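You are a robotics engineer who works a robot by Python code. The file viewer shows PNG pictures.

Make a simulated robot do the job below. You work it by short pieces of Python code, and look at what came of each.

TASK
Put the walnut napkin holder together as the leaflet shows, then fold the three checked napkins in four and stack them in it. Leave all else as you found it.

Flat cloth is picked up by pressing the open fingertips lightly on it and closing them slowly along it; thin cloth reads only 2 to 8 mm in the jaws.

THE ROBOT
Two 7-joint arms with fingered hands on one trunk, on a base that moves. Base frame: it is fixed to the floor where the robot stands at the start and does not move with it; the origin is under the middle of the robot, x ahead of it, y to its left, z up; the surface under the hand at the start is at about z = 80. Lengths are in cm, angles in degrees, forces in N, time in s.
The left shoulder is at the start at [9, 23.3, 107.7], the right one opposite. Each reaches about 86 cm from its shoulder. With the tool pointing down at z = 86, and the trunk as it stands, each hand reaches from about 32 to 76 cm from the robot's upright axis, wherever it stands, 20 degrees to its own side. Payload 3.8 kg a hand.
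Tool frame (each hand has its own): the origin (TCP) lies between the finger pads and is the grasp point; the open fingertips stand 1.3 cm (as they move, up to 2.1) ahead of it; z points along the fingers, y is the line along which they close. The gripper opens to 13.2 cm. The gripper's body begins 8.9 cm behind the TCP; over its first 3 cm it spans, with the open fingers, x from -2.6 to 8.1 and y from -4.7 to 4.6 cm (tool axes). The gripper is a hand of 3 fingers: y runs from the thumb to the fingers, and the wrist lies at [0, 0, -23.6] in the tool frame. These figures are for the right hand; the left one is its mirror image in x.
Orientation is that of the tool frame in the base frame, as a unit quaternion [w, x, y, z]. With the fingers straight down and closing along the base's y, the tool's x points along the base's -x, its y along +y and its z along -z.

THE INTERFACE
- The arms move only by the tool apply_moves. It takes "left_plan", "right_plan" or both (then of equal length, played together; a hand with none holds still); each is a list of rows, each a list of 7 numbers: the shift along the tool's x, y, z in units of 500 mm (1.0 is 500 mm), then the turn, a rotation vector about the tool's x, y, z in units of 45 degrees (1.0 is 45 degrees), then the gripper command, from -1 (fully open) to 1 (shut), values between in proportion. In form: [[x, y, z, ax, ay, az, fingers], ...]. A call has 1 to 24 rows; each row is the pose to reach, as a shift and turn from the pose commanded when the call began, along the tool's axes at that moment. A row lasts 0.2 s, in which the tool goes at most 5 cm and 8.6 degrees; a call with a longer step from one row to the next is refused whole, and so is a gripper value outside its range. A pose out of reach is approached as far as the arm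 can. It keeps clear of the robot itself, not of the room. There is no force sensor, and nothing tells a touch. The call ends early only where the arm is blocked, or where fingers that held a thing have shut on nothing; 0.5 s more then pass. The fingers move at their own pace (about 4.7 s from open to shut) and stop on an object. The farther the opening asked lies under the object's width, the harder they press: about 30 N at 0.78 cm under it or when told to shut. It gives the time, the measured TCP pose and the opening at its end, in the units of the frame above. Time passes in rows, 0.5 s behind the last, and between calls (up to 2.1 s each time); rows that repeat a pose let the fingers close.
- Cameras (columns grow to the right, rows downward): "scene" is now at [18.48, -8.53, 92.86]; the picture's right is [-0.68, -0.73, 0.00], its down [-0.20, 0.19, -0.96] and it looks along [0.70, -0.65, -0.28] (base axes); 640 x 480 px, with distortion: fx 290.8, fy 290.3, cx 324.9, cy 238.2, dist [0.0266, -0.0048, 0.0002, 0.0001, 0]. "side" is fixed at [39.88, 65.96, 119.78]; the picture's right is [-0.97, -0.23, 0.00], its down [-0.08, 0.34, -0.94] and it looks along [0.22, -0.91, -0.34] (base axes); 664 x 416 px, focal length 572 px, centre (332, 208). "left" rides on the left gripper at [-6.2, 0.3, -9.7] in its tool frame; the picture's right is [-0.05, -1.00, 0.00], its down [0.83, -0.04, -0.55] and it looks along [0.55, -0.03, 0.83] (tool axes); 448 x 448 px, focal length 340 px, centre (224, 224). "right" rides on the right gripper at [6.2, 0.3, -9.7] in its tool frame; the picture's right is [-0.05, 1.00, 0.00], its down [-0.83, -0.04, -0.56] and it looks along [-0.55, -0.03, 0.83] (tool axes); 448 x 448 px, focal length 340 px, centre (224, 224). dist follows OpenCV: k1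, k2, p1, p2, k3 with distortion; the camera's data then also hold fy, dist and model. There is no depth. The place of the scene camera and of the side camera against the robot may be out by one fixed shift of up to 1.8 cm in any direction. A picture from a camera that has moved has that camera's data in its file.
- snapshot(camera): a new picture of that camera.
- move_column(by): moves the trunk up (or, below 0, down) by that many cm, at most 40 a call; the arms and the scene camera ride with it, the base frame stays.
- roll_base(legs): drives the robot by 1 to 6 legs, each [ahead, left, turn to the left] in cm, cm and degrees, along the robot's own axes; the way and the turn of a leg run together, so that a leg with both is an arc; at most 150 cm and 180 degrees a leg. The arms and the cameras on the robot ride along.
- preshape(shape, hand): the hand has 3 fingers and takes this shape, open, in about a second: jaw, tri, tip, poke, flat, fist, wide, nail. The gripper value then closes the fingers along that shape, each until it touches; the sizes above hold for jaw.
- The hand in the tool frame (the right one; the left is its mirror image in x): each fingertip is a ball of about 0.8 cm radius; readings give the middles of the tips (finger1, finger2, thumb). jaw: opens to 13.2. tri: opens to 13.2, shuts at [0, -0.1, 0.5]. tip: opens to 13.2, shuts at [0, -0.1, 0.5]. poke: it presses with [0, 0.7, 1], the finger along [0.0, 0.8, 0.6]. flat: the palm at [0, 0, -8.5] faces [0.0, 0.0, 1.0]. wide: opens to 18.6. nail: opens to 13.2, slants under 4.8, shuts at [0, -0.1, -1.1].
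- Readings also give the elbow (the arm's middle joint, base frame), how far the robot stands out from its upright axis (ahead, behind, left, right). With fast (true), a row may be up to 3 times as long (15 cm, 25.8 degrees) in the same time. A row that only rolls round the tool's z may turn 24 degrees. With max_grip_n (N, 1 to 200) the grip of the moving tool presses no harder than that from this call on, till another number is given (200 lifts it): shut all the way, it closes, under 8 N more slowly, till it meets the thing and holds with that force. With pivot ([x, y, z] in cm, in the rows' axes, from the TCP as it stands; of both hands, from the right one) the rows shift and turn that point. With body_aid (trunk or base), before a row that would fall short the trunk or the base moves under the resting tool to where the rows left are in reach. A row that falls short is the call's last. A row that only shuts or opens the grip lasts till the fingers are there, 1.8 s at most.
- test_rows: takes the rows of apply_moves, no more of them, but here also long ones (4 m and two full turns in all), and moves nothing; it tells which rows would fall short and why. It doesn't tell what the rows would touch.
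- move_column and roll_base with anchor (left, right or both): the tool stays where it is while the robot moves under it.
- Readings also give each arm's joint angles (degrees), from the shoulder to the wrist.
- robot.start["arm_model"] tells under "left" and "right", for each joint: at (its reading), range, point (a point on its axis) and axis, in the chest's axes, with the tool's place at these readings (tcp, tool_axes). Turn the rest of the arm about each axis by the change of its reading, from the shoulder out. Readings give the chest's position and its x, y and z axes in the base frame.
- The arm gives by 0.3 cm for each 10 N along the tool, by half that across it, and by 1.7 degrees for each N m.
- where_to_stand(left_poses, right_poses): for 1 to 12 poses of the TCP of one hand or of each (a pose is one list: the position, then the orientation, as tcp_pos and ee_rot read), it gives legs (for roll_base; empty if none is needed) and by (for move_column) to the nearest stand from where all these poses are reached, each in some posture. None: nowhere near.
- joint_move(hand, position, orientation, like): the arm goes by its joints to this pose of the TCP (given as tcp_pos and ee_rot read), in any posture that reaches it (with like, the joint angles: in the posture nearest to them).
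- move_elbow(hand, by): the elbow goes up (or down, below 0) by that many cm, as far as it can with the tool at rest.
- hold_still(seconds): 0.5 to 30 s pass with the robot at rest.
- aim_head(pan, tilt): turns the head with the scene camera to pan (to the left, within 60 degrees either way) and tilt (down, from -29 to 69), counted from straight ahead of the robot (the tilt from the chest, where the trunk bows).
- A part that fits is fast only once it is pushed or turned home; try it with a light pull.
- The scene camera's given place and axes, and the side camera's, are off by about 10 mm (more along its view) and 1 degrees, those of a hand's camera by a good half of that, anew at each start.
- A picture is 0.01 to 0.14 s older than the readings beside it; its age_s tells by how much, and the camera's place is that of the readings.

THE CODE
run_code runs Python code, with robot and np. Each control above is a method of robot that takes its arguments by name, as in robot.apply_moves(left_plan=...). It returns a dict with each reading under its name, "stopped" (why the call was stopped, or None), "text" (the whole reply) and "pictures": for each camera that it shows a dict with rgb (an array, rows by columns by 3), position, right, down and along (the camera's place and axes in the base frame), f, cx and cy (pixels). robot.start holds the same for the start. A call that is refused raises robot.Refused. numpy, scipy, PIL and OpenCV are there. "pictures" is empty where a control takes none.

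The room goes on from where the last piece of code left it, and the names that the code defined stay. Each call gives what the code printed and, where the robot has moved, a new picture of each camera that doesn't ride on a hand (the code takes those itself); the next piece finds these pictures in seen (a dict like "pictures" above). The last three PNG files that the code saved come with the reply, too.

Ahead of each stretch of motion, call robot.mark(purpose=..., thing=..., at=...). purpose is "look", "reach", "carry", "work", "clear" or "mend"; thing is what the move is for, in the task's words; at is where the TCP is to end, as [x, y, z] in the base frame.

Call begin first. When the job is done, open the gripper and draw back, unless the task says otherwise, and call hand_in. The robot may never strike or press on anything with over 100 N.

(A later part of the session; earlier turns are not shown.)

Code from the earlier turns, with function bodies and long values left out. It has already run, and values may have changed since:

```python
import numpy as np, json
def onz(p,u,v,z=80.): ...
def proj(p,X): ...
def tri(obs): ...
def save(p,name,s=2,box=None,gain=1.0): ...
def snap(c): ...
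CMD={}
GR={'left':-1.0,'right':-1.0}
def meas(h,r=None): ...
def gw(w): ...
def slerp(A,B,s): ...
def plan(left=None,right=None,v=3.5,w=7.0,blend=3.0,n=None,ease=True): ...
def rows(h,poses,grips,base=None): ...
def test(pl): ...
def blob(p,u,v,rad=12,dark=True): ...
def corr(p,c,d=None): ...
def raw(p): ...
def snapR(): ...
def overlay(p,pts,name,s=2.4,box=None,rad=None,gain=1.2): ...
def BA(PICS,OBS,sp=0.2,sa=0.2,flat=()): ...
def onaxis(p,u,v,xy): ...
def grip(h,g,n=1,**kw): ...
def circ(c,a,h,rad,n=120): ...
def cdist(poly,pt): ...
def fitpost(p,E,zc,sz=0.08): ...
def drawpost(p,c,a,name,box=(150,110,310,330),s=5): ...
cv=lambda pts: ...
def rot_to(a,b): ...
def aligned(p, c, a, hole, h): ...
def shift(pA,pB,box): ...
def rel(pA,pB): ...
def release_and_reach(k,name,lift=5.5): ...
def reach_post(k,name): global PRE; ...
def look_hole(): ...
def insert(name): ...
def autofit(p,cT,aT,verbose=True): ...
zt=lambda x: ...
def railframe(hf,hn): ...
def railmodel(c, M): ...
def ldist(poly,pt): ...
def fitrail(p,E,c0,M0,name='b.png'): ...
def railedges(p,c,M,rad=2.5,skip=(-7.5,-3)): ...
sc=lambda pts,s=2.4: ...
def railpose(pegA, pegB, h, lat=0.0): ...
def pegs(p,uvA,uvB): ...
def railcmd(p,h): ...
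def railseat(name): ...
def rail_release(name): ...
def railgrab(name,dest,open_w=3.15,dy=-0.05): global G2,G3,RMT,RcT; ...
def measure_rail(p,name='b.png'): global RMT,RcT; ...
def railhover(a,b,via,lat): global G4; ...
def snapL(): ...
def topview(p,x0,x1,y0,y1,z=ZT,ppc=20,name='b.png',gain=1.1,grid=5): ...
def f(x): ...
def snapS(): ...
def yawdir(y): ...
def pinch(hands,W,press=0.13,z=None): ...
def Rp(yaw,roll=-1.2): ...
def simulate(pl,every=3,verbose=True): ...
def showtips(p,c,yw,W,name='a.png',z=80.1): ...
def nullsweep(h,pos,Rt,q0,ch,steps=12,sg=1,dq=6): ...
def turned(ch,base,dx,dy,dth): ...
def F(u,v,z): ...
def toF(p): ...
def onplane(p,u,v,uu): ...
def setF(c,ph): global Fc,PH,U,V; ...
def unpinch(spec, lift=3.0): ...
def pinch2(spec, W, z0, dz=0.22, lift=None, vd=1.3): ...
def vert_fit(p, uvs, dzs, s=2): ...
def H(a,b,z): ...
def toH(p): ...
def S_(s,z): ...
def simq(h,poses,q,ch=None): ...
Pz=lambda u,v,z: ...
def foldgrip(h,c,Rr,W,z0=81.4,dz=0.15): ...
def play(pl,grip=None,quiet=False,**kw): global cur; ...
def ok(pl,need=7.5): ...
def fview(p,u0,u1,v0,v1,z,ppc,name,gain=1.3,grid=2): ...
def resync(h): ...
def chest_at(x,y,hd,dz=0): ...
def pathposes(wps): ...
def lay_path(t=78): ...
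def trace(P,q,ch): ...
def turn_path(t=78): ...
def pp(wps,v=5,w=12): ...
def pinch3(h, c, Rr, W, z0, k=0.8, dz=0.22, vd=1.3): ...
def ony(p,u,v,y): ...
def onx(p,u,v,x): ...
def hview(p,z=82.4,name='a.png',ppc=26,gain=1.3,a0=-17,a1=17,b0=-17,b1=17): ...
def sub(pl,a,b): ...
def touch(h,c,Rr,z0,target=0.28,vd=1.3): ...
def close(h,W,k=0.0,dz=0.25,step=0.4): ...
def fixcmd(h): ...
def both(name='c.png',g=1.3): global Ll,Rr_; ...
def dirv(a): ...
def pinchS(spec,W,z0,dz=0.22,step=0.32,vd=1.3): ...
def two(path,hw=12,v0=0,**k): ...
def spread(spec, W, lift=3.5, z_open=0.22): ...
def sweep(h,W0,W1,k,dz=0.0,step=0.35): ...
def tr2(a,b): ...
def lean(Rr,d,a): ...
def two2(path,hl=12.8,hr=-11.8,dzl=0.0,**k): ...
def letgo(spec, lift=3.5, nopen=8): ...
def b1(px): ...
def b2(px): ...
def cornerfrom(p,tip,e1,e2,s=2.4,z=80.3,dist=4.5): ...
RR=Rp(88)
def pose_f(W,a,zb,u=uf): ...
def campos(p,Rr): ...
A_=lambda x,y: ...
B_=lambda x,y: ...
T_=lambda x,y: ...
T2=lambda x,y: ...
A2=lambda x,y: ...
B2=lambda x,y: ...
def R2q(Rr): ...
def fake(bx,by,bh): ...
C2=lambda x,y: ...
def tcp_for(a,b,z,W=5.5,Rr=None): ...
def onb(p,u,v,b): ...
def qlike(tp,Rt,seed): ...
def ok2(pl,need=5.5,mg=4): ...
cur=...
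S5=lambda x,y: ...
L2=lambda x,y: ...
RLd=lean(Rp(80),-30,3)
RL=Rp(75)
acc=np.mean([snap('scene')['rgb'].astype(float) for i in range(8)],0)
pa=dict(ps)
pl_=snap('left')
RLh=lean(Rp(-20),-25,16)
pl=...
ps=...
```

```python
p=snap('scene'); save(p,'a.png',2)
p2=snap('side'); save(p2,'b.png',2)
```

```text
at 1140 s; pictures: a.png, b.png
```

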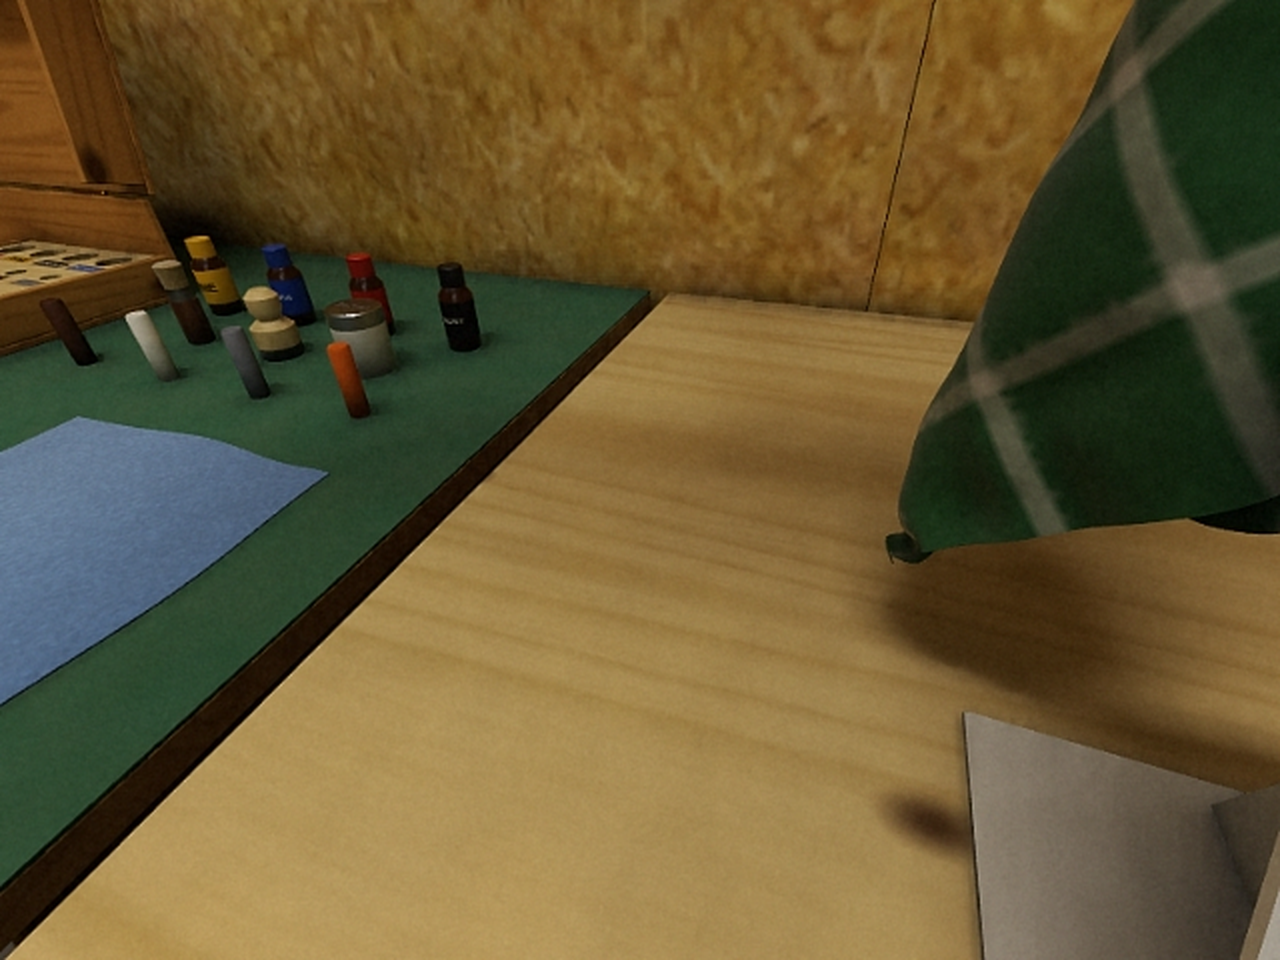

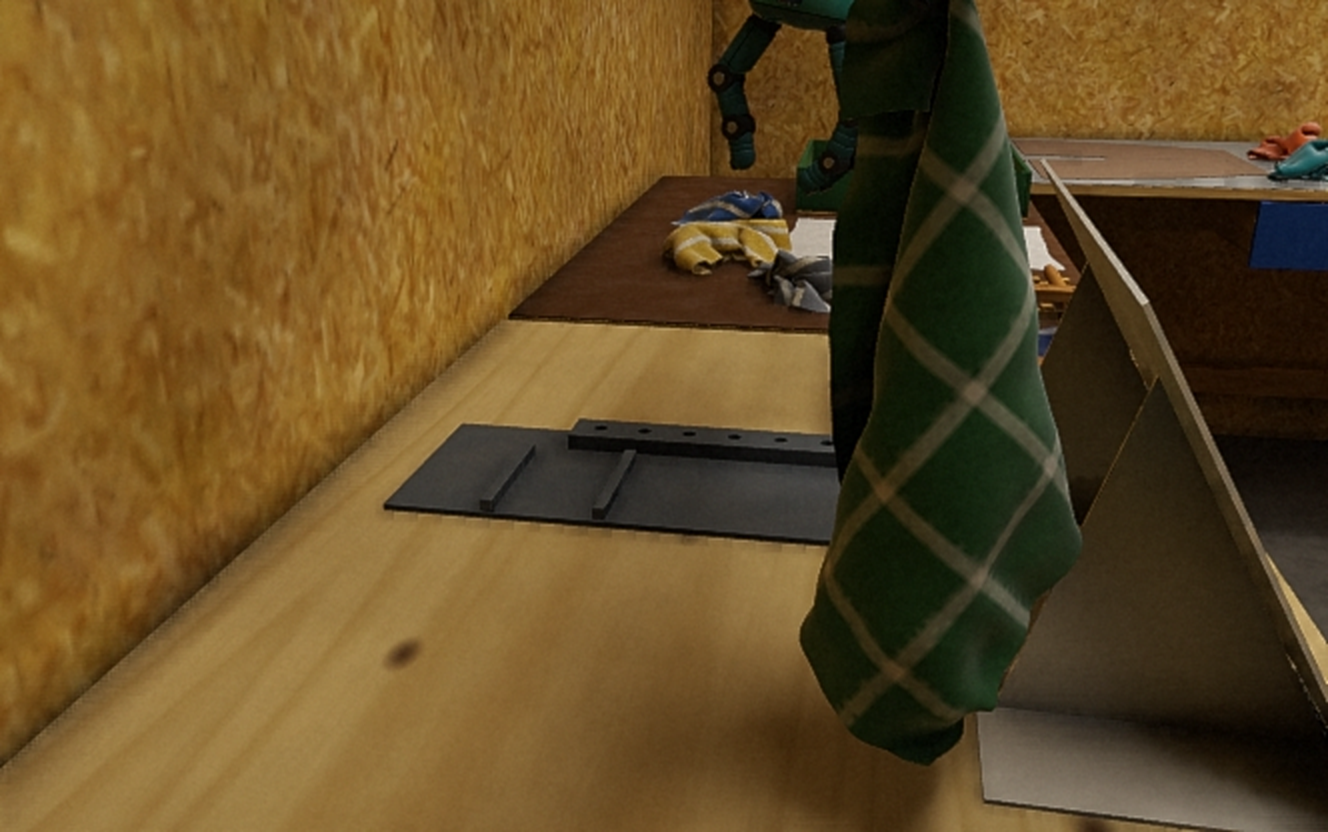

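```python
pr=snap('right'); save(pr,'a.png',2)
pl_=snap('left'); save(pl_,'b.png',2)
for h in ('left','right'):
    print(h, toF(meas(h)[0]), meas(h)[0], CMD[h][0], GR[h], cur[h+'_gripper_width'], cur[h+'_joint angles'])
print(np.round(meas('left')[1],2)); print(np.round(meas('right')[1],2))
print(np.round(RL,2),np.round(RR,2))
```

```text
left [-13.   -8.9 119.5] [ 42.48  15.92 119.49] [ 42.55  15.84 119.5 ] 1.0 0.7 [118.2, 25.3, -65.1, 76.0, -81.3, 93.1, -43.4]
right [-15.4 -38.3 107.5] [ 51.82 -12.08 107.52] [ 51.8  -12.04 107.61] 0.36363636363636354 4.3 [99.1, 88.4, -84.2, 97.2, -80.1, 84.2, 62.2]
[[-0.9   0.34  0.26]
 [ 0.33  0.94 -0.1 ]
 [-0.28 -0.   -0.96]]
[[-0.34 -0.93  0.16]
 [-0.94  0.34 -0.02]
 [-0.03 -0.16 -0.99]]
[[-0.26 -0.97 -0.02]
 [-0.97  0.26  0.01]
 [ 0.    0.02 -1.  ]] [[-0.03 -1.   -0.02]
 [-1.    0.03  0.  ]
 [ 0.    0.02 -1.  ]]
at 1142 s; pictures: a.png, b.png
```

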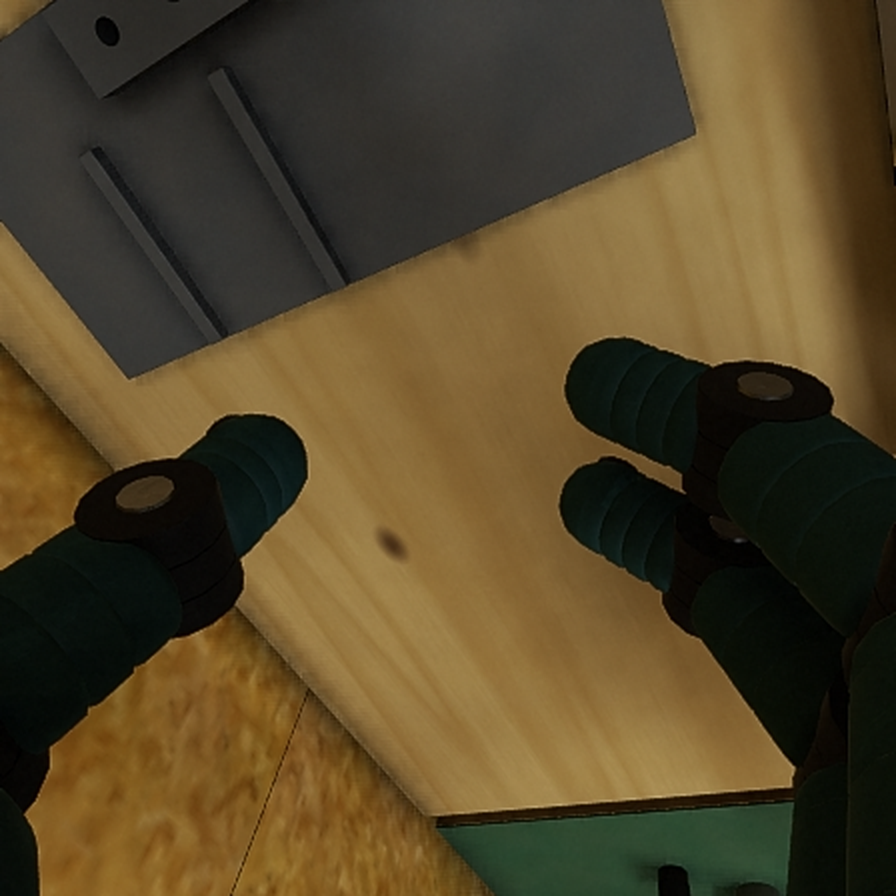

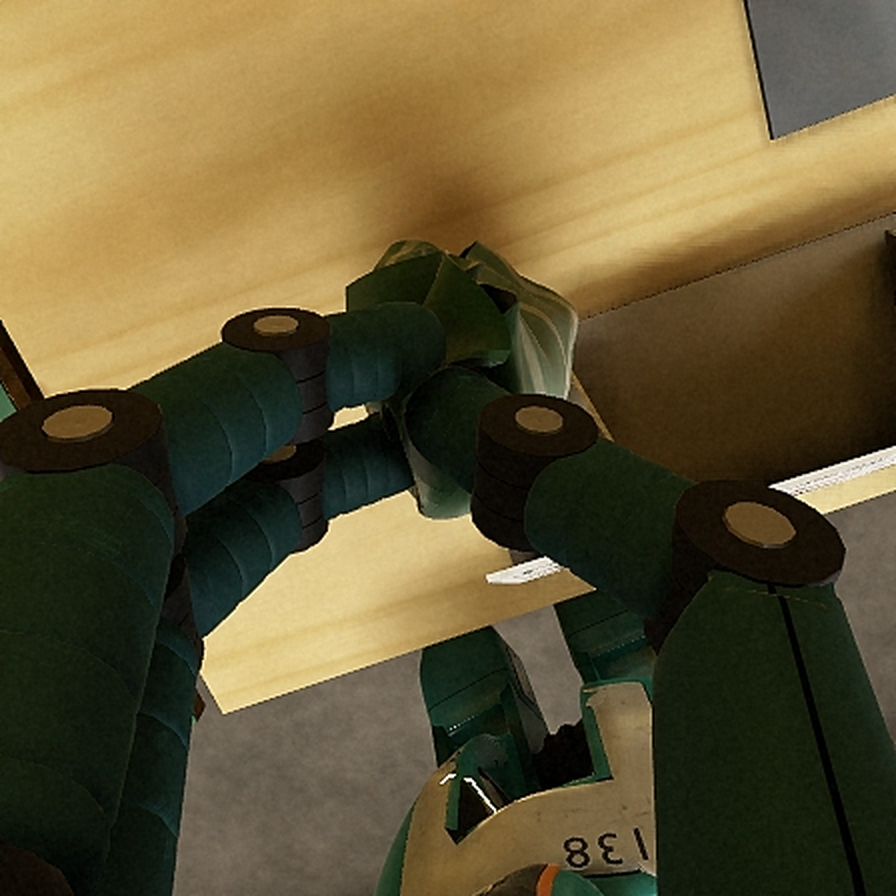

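```python
R0=CMD['left'][1]
R1=lean(Rp(-20),-25,22); R2=lean(Rp(-20),-25,8)
pl=plan(left=[(F(-7,-12,113),lean(Rp(-20),-25,20)),(F(-3,-13,104),R1)],v=3.0)
if ok2(pl):
    robot.mark(purpose='mend',thing='green napkin',at=list(F(-3,-13,104)))
    play(pl)
    save(snap('scene'),'a.png',2); save(snap('side'),'b.png',2); save(snap('left'),'c.png',2)
```

```text
left end q [104.  17. -74.  64. -95.  74. -53.] elbow [ 26.  42. 124.] wrist [ 45.  19. 126.] min clear [32.  22.5 16.8] margin 23 ik err 0.0
t=1146.7 left at [ 53.25  16.11 104.04] err [-0.07  0.05  0.04] ang 0.23 w 0.68 q [104.2, 17.4, -74.1, 64.4, -95.3, 73.8, -52.3] elb [25.89, 42.42, 124.49]
at 1149 s; pictures: scene, side, a.png, b.png, c.png
```

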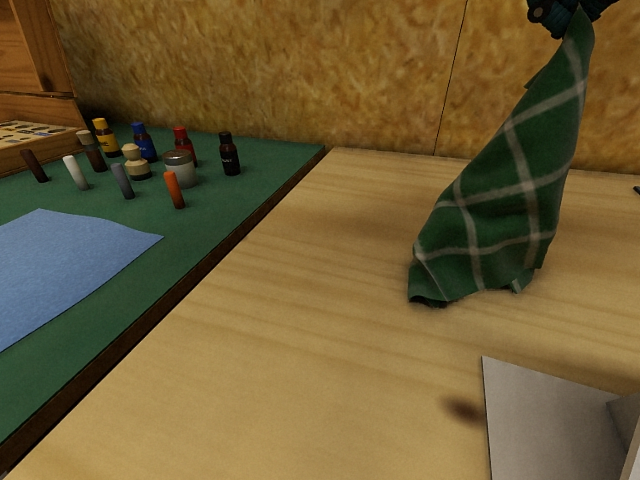

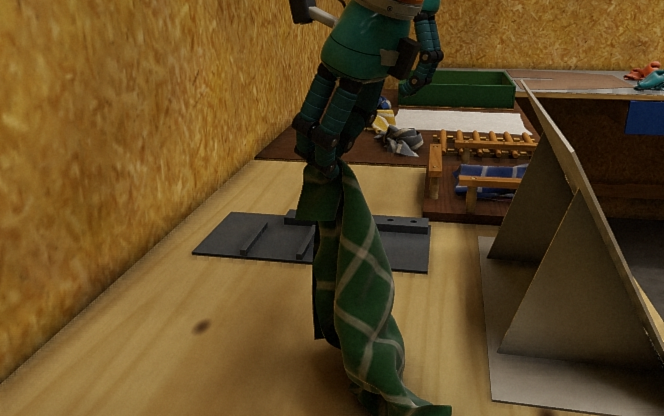

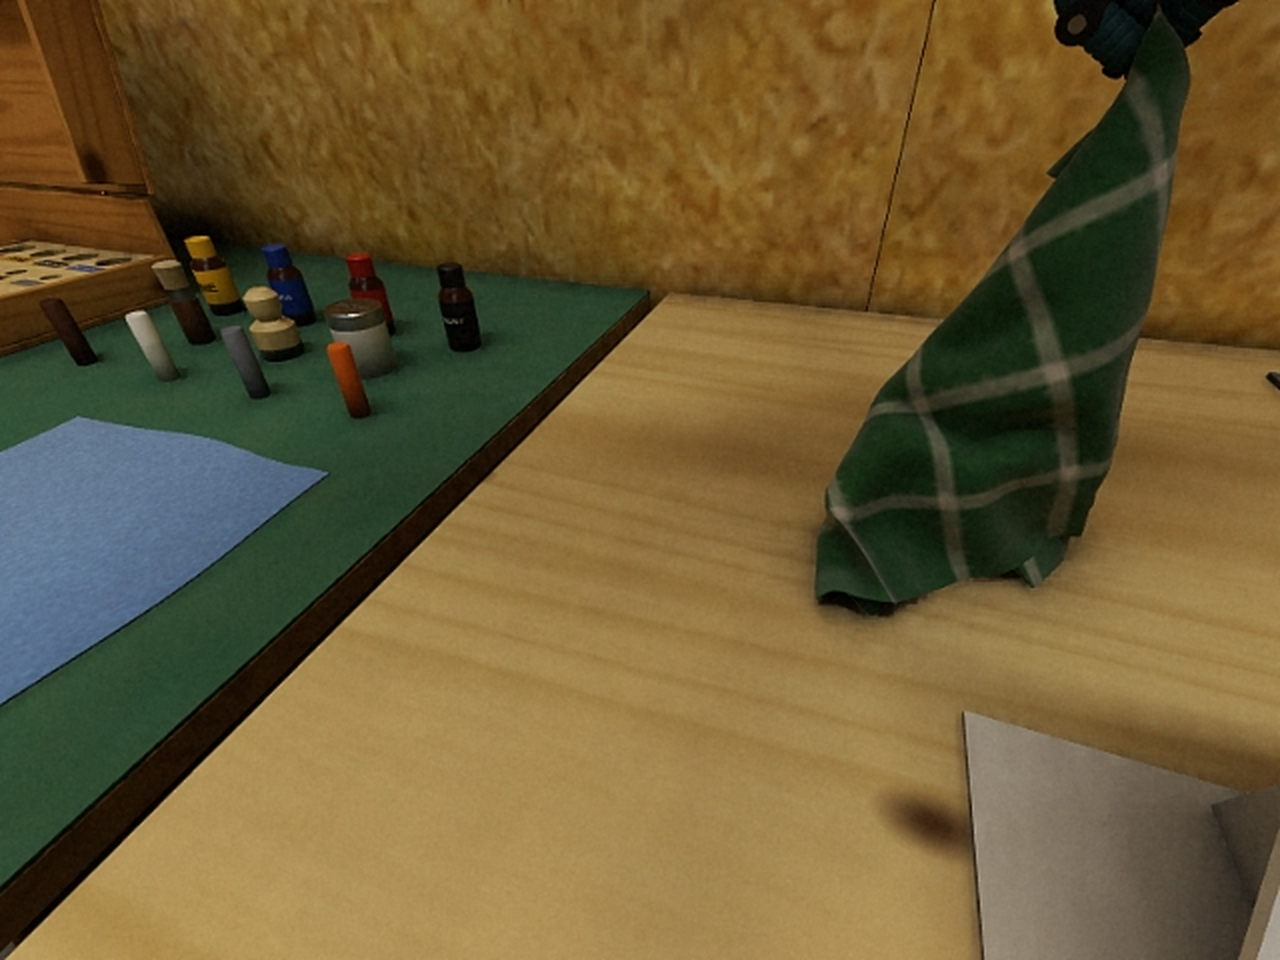

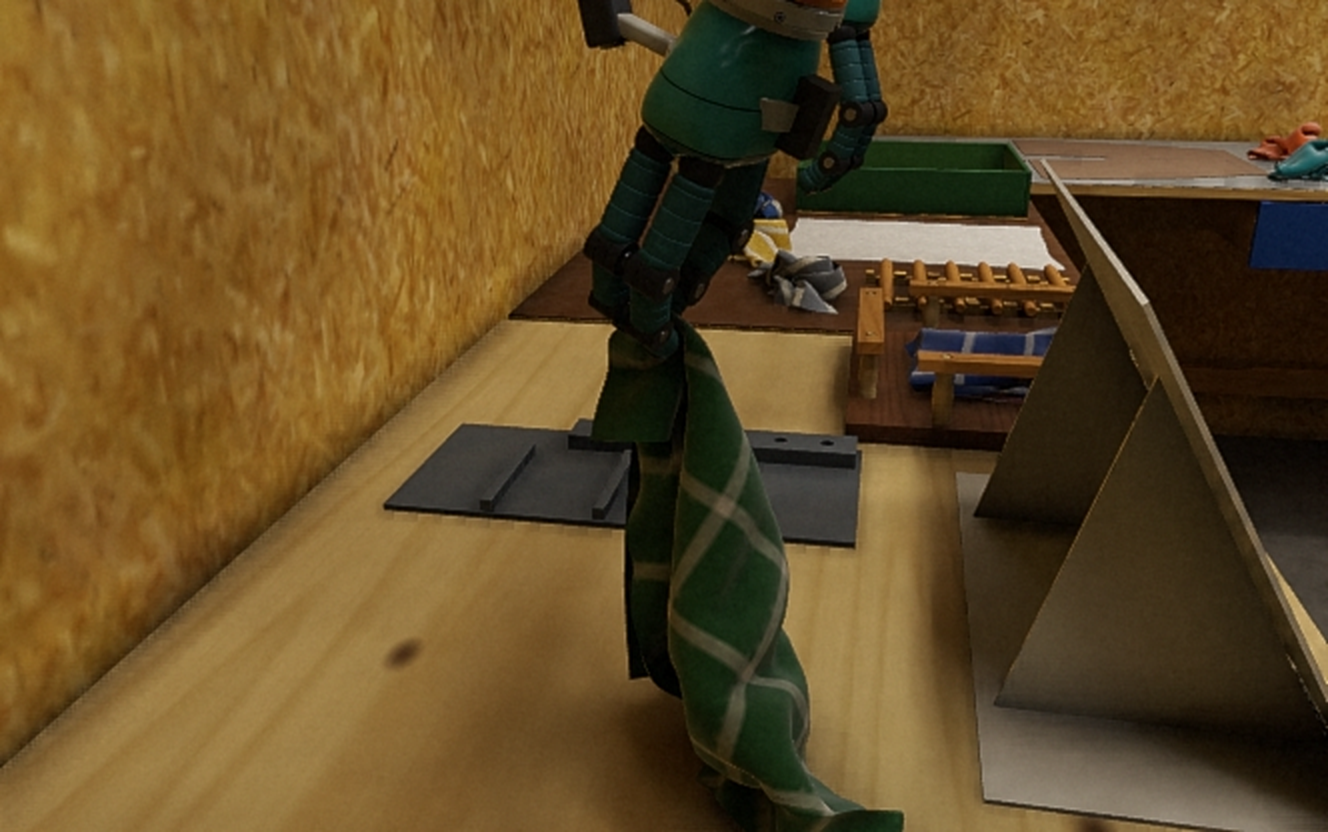

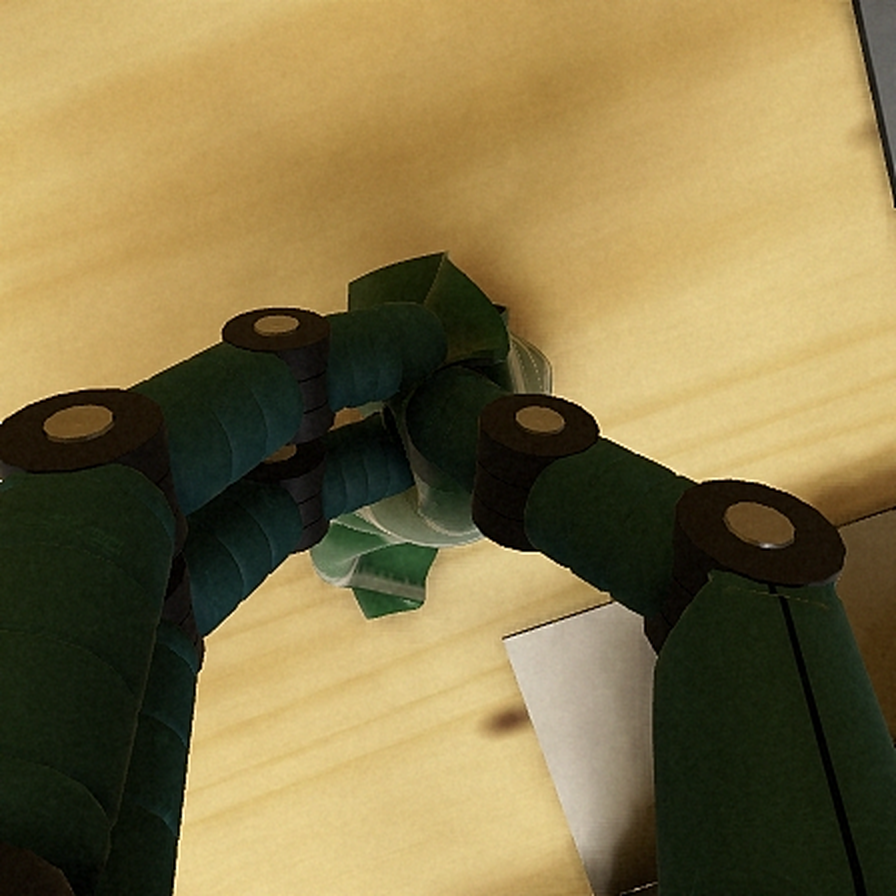

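```python
pl=plan(left=[(F(-3,-8,100.3),lean(Rp(-20),-25,18)),(F(-3.8,0,95.5),lean(Rp(-20),-25,12)),(F(-4.6,6,89.5),lean(Rp(-20),-25,6)),(F(-5,8.5,86),Rp(-20))],
        right=[(F(-9,-27,103),Rp(70)),(F(-4,-17,95),Rp(70))],v=2.6)
if ok2(pl):
    robot.mark(purpose='mend',thing='green napkin',at=list(F(-5,8.5,86)))
    play(pl)
    ps=snap('scene'); save(ps,'a.png',2); fview(ps,-22,12,-22,16,80.3,24,'b.png'); pr=snap('right'); save(pr,'c.png',2.4)
```

```text
left end q [ 86.  36. -84.  83. -94.  77. -59.] elbow [ 23.  55. 117.] wrist [ 43.  35. 110.] min clear [32.6 21.2 18.4] margin 38 ik err 0.01
right end q [ 95.  48. -87.  74. -78.  80.  77.] elbow [ 36. -11. 123.] wrist [ 54.  12. 119.] min clear [15.4 16.6 20.5] margin 29 ik err 0.01
t=1154.3 left at [43.02 35.15 86.03] err [-0.06  0.08  0.03] ang 0.34 w 0.65 q [85.6, 36.6, -83.4, 83.0, -93.8, 76.7, -58.6] elb [22.4, 55.5, 116.79]
t=1154.3 right at [54.01 12.01 95.98] err [0.05 0.02 0.98] ang 0.82 w 4.3 q [96.1, 48.4, -88.1, 74.6, -77.5, 79.4, 76.8] elb [35.7, -11.39, 124.32]
at 1156 s; pictures: scene, side, a.png, b.png, c.png
```

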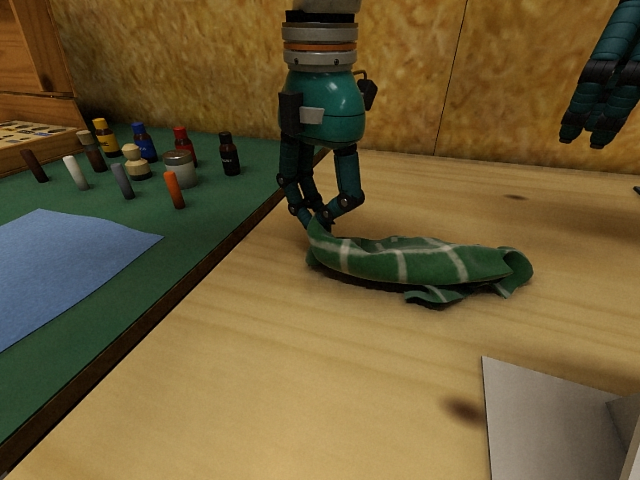

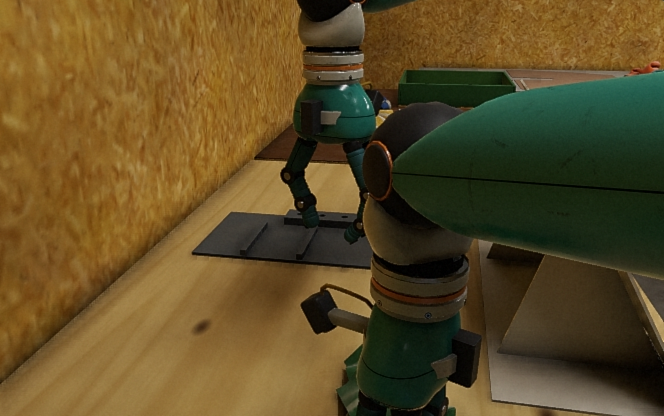

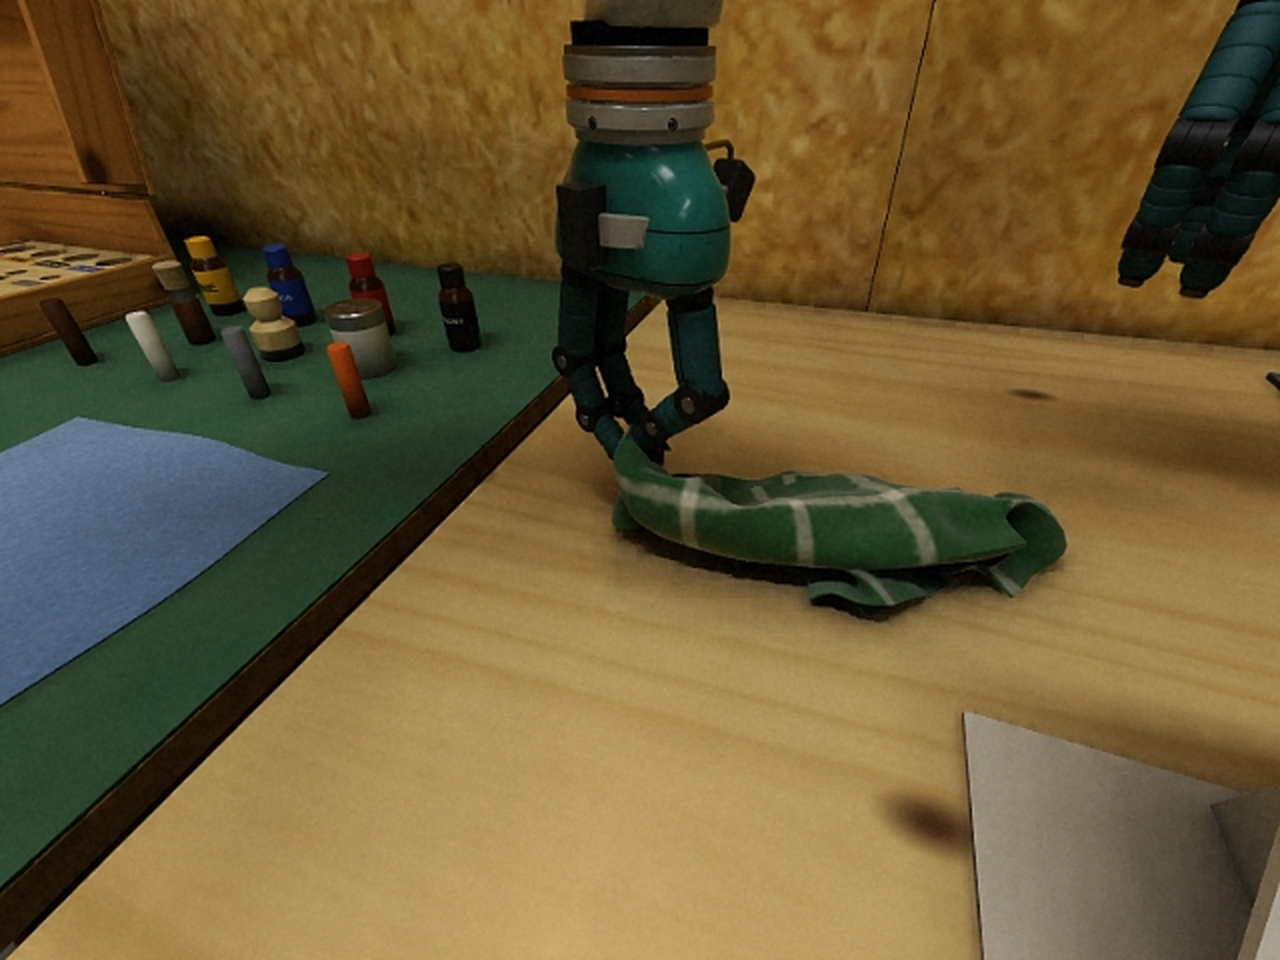

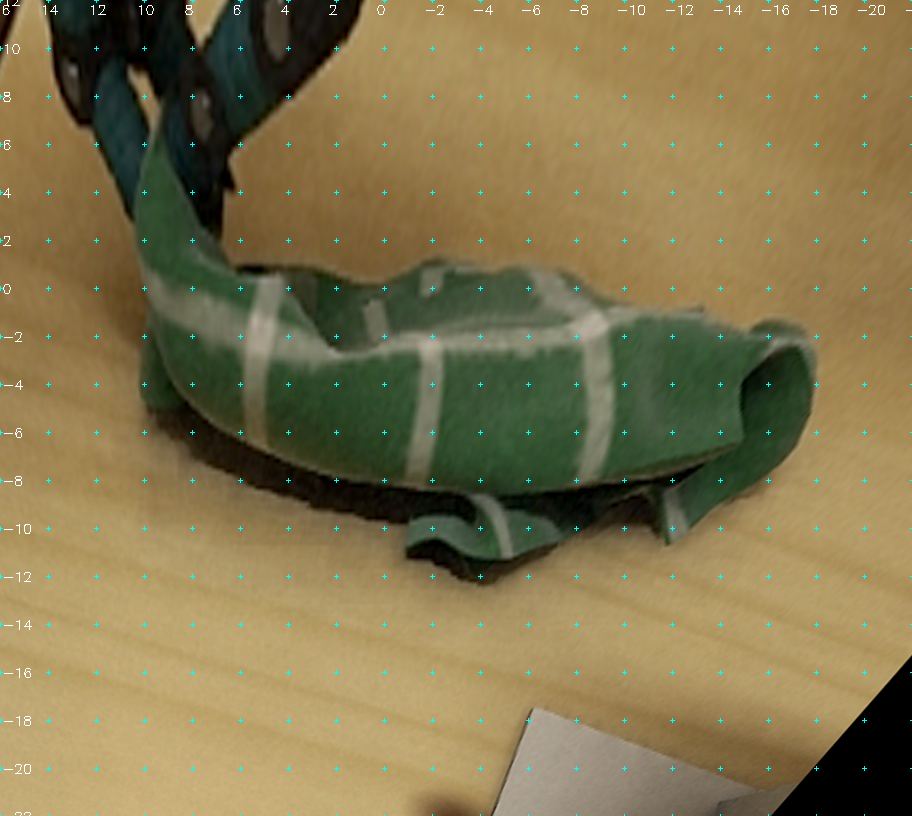

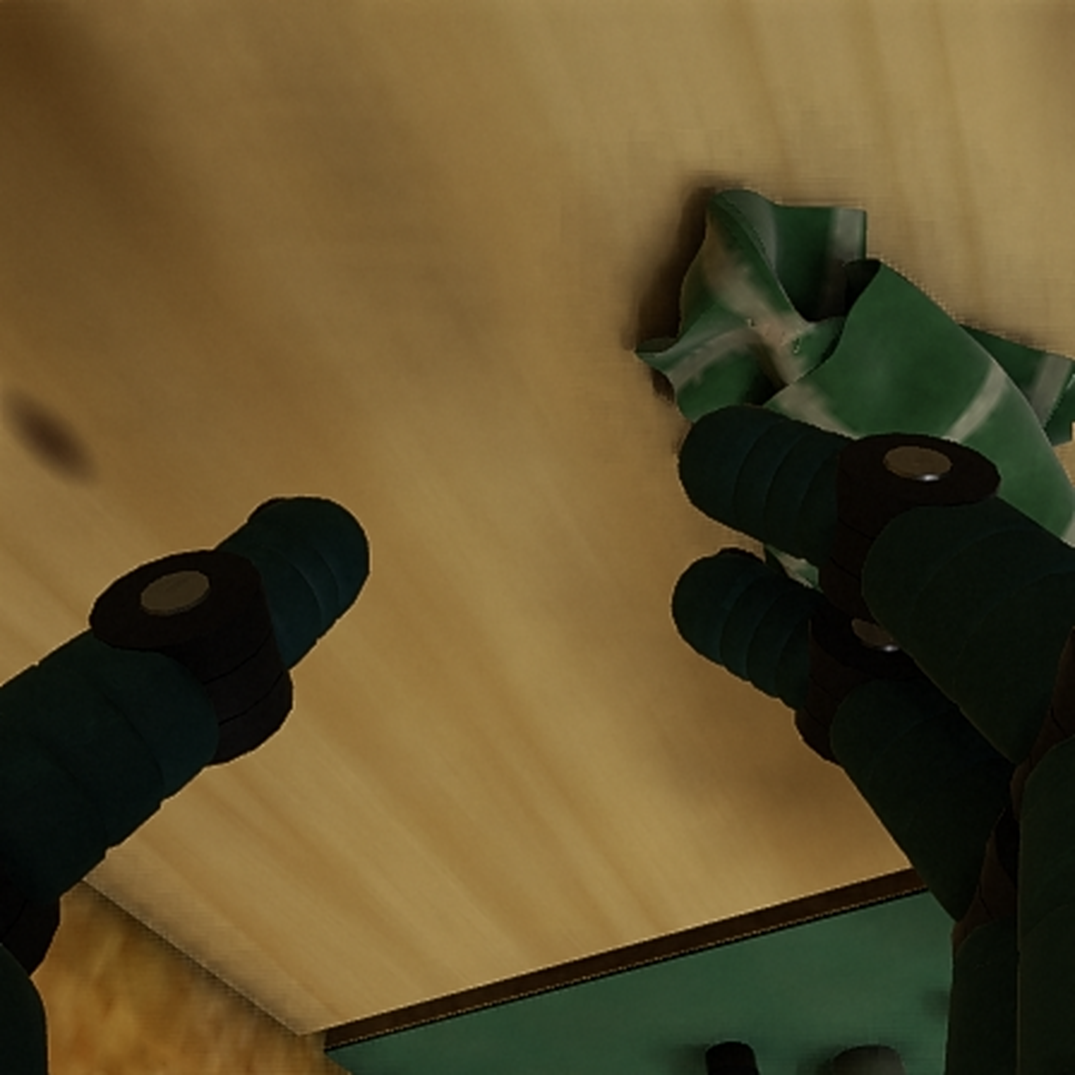

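```python
X,e=tri([(ps,1023/2,545/2),(pr,878/2.4,262/2.4)]); print(toF(X),e)
X,e=tri([(ps,925/2,565/2),(pr,1000/2.4,370/2.4)]); print('stripe edge',toF(X),e)
X,e=tri([(ps,1015/2,597/2),(pr,866/2.4,210/2.4)]); print('other',toF(X),e)
X,e=tri([(ps,1066/2,540/2),(pr,745/2.4,190/2.4)]); print('arch',toF(X),e)
save(ps,'a.png',6,(390,215,560,320),1.5)
save(pr,'b.png',5,(248,60,448,260),1.6)
pL=snap('left'); save(pL,'c.png',2.4)
```

```text
[-10.6 -10.9  84.2] [0.18, 0.18]
stripe edge [-11.5  -5.7  83.8] [0.32, 0.32]
other [-11.5 -11.   81.3] [0.23, 0.23]
arch [ -9.2 -14.4  83.1] [0.06, 0.06]
at 1158 s; pictures: a.png, b.png, c.png
```

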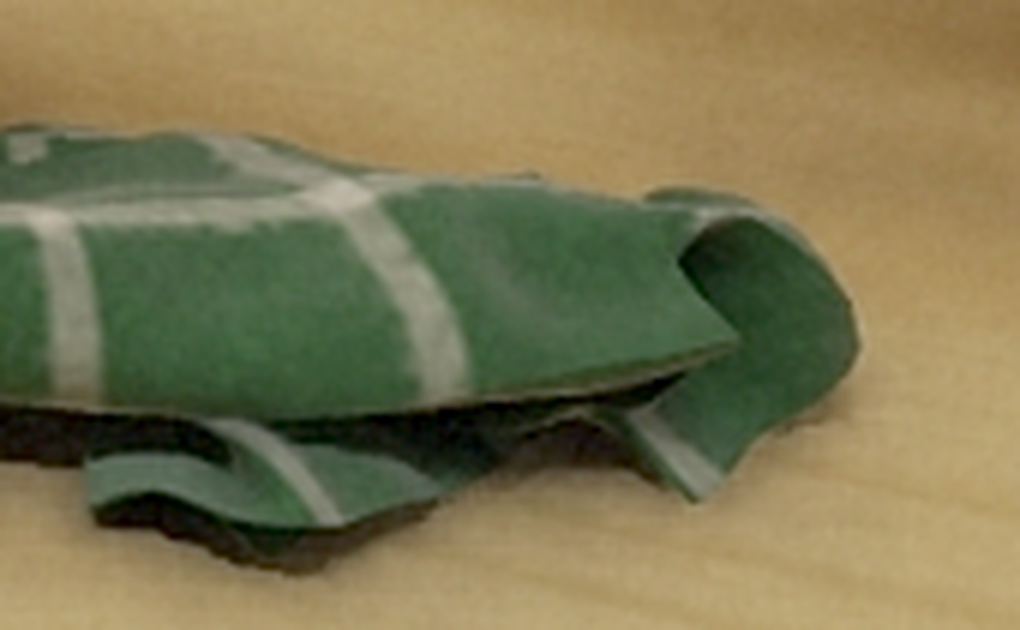

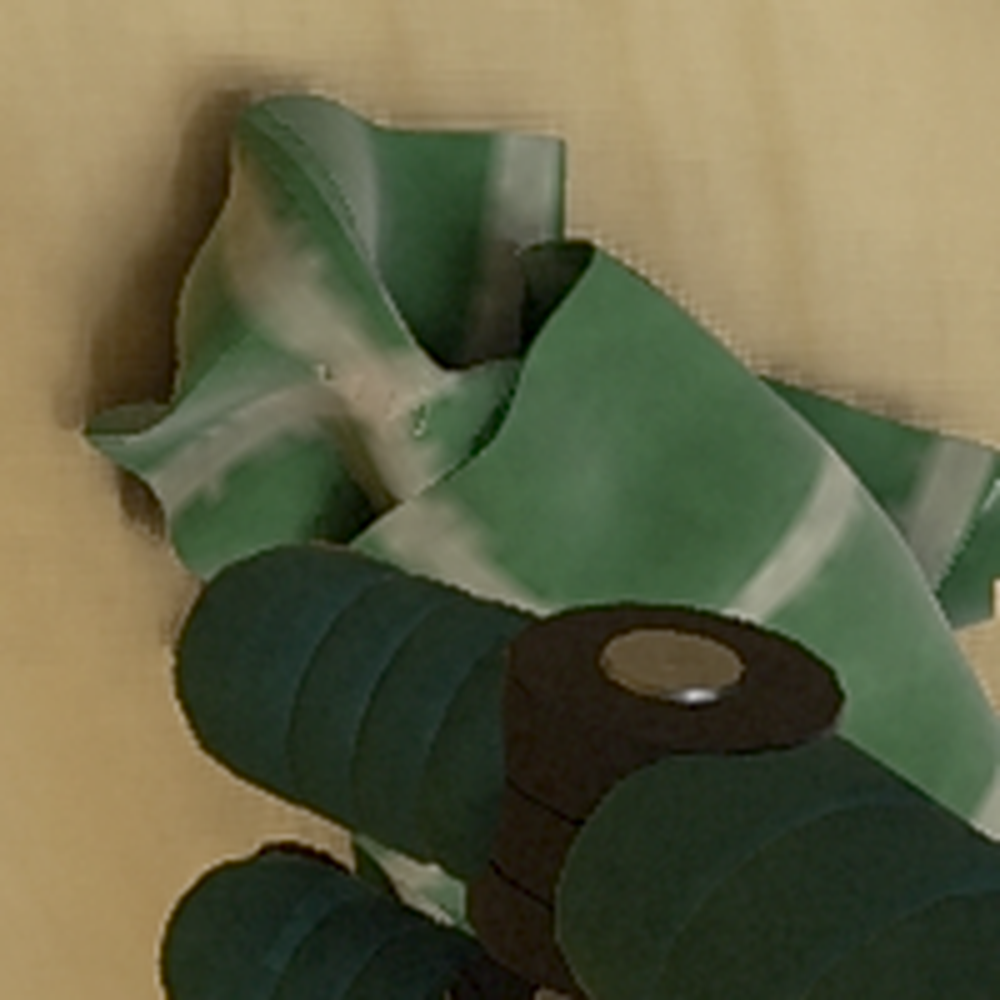

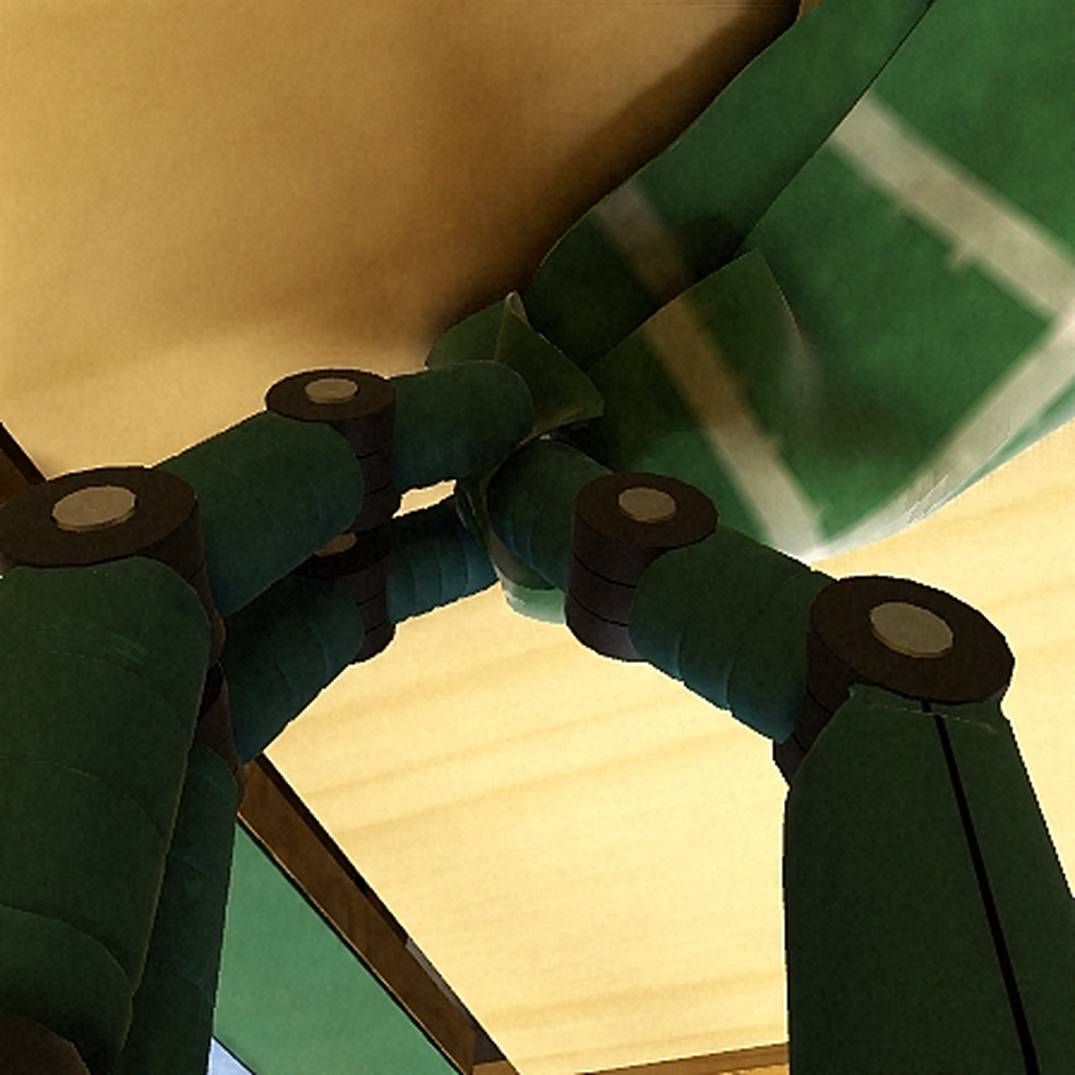

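```python
print(resync('right'),meas('right')[0],CMD['right'][0]); print(resync('left'),meas('left')[0],CMD['left'][0])
fixcmd('right')
pl=plan(right=[(F(-7.5,-12.5,92),Rp(80))],v=2.6)
if ok2(pl):
    robot.mark(purpose='reach',thing='green napkin corner',at=list(F(-7.5,-12.5,92)))
    play(pl,{'right':gw(6.5)})
    pr2=snap('right'); save(pr2,'a.png',2.4,None,1.5); ps=snap('scene')
```

```text
[53.96 12.04 95.06] [54.01 12.01 95.98] [53.96 11.99 95.  ]
[42.84 35.03 85.96] [43.02 35.15 86.03] [43.08 35.07 86.  ]
cmd right [53.96 12.04 95.06]
right end q [ 94.  47. -89.  85. -81.  75.  78.] elbow [ 36. -11. 123.] wrist [ 49.  15. 116.] min clear [14.9 15.8 18.4] margin 37 ik err 0.01
t=1162.4 right at [49.03 14.74 92.85] err [ 0.05 -0.02  0.85] ang 0.4 w 6.4 q [94.6, 47.3, -88.9, 84.6, -80.3, 76.6, 77.7] elb [35.9, -11.08, 123.19]
at 1163 s; pictures: scene, side, a.png
```

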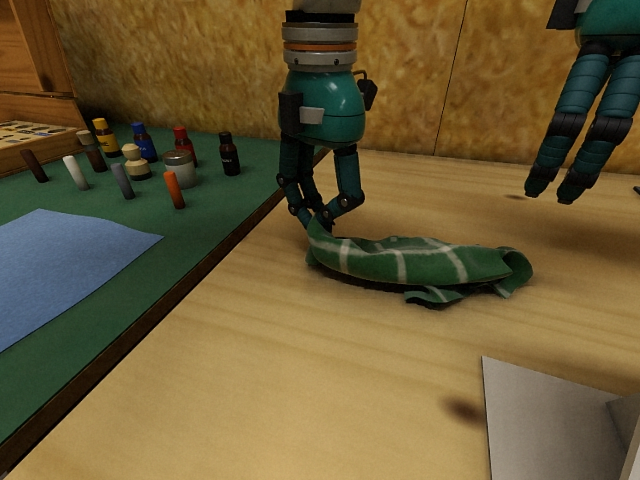

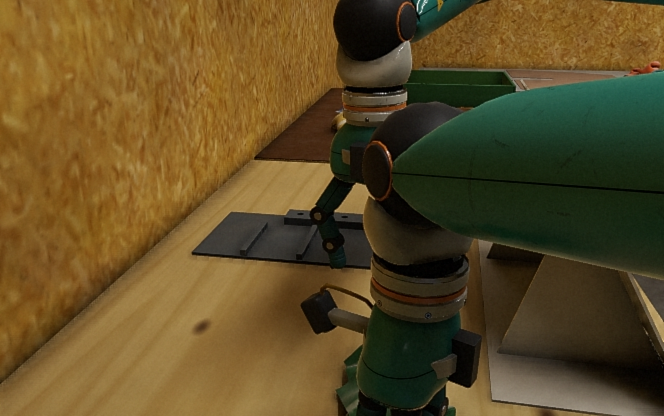

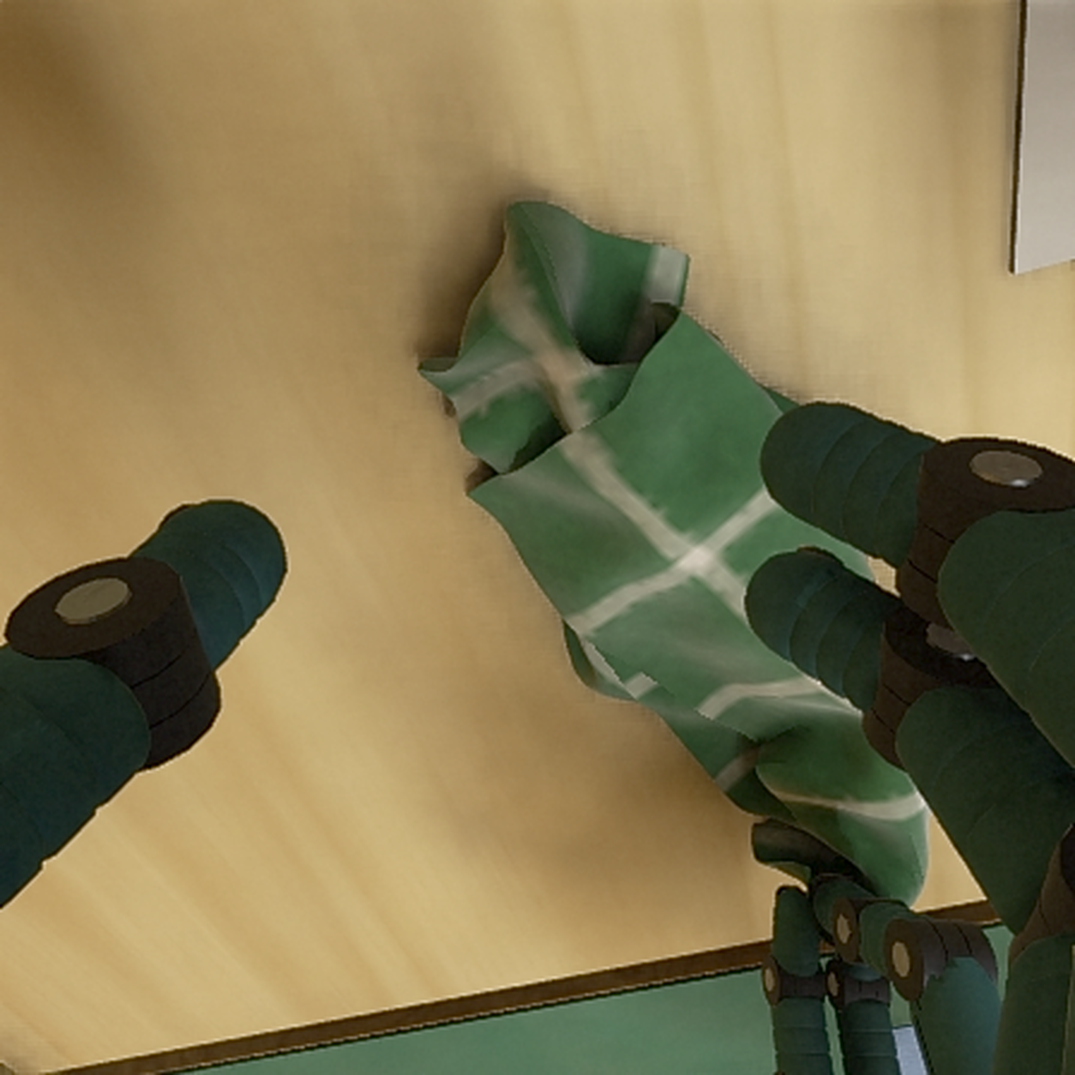

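```python
def t2(a,b,n): 
    X,e=tri([(pr,a[0]/2.4,a[1]/2.4),(pr2,b[0]/2.4,b[1]/2.4)]); print(n,toF(X),e); return X
t2((878,262),(682,310),'roll end'); t2((636,352),(418,372),'low tip'); t2((866,210),(689,256),'other')
t2((780,405),(578,432),'stripe at edge')
for nm,a,b in [('C2',(478.3,244.2),(468,495)),('cross',(447.5,248.5),(697,558)),('roll end',(511.5,272.5),(682,310)),('stripe/edge',(435,238.5),(572,627)),('stripe/end',(506,252),(578,432))]:
    X,e=tri([(ps,a[0],a[1]),(pr2,b[0]/2.4,b[1]/2.4)]); print(nm,toF(X),e)
for z in (81,82,83,84): print(z,toF(onz(pr2,468/2.4,495/2.4,z)),proj(ps,onz(pr2,468/2.4,495/2.4,z)),proj(pr,onz(pr2,468/2.4,495/2.4,z))*2.4)
save(pr2,'a.png',6,(150,120,320,310),1.5)
save(ps,'b.png',8,(400,220,540,310),1.5)
```

```text
roll end [-10.5 -10.5  83.6] [0.03, 0.03]
low tip [ -4.  -12.7  82.2] [0.07, 0.07]
other [-11.3 -10.5  80.6] [0.07, 0.07]
stripe at edge [-6.3 -8.6 82.6] [0.25, 0.25]
C2 [ -4.1 -10.2  83.6] [0.9, 0.9]
cross [-7.7 -5.3 85.1] [0.26, 0.26]
roll end [-10.6 -10.8  84.2] [0.2, 0.2]
stripe/edge [-3.8 -5.1 84.2] [0.76, 0.76]
stripe/end [ -7.9 -10.8  85.4] [0.93, 0.93]
81 [-2.2 -8.4 81. ] [[447.82 245.74]] [[675.74 460.72]]
82 [-2.6 -8.8 82. ] [[454.25 241.46]] [[681.29 459.65]]
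83 [-3.  -9.3 83. ] [[461.02 236.96]] [[687.34 458.48]]
84 [-3.4 -9.7 84. ] [[468.15 232.23]] [[693.96 457.21]]
at 1163 s; pictures: a.png, b.png
```

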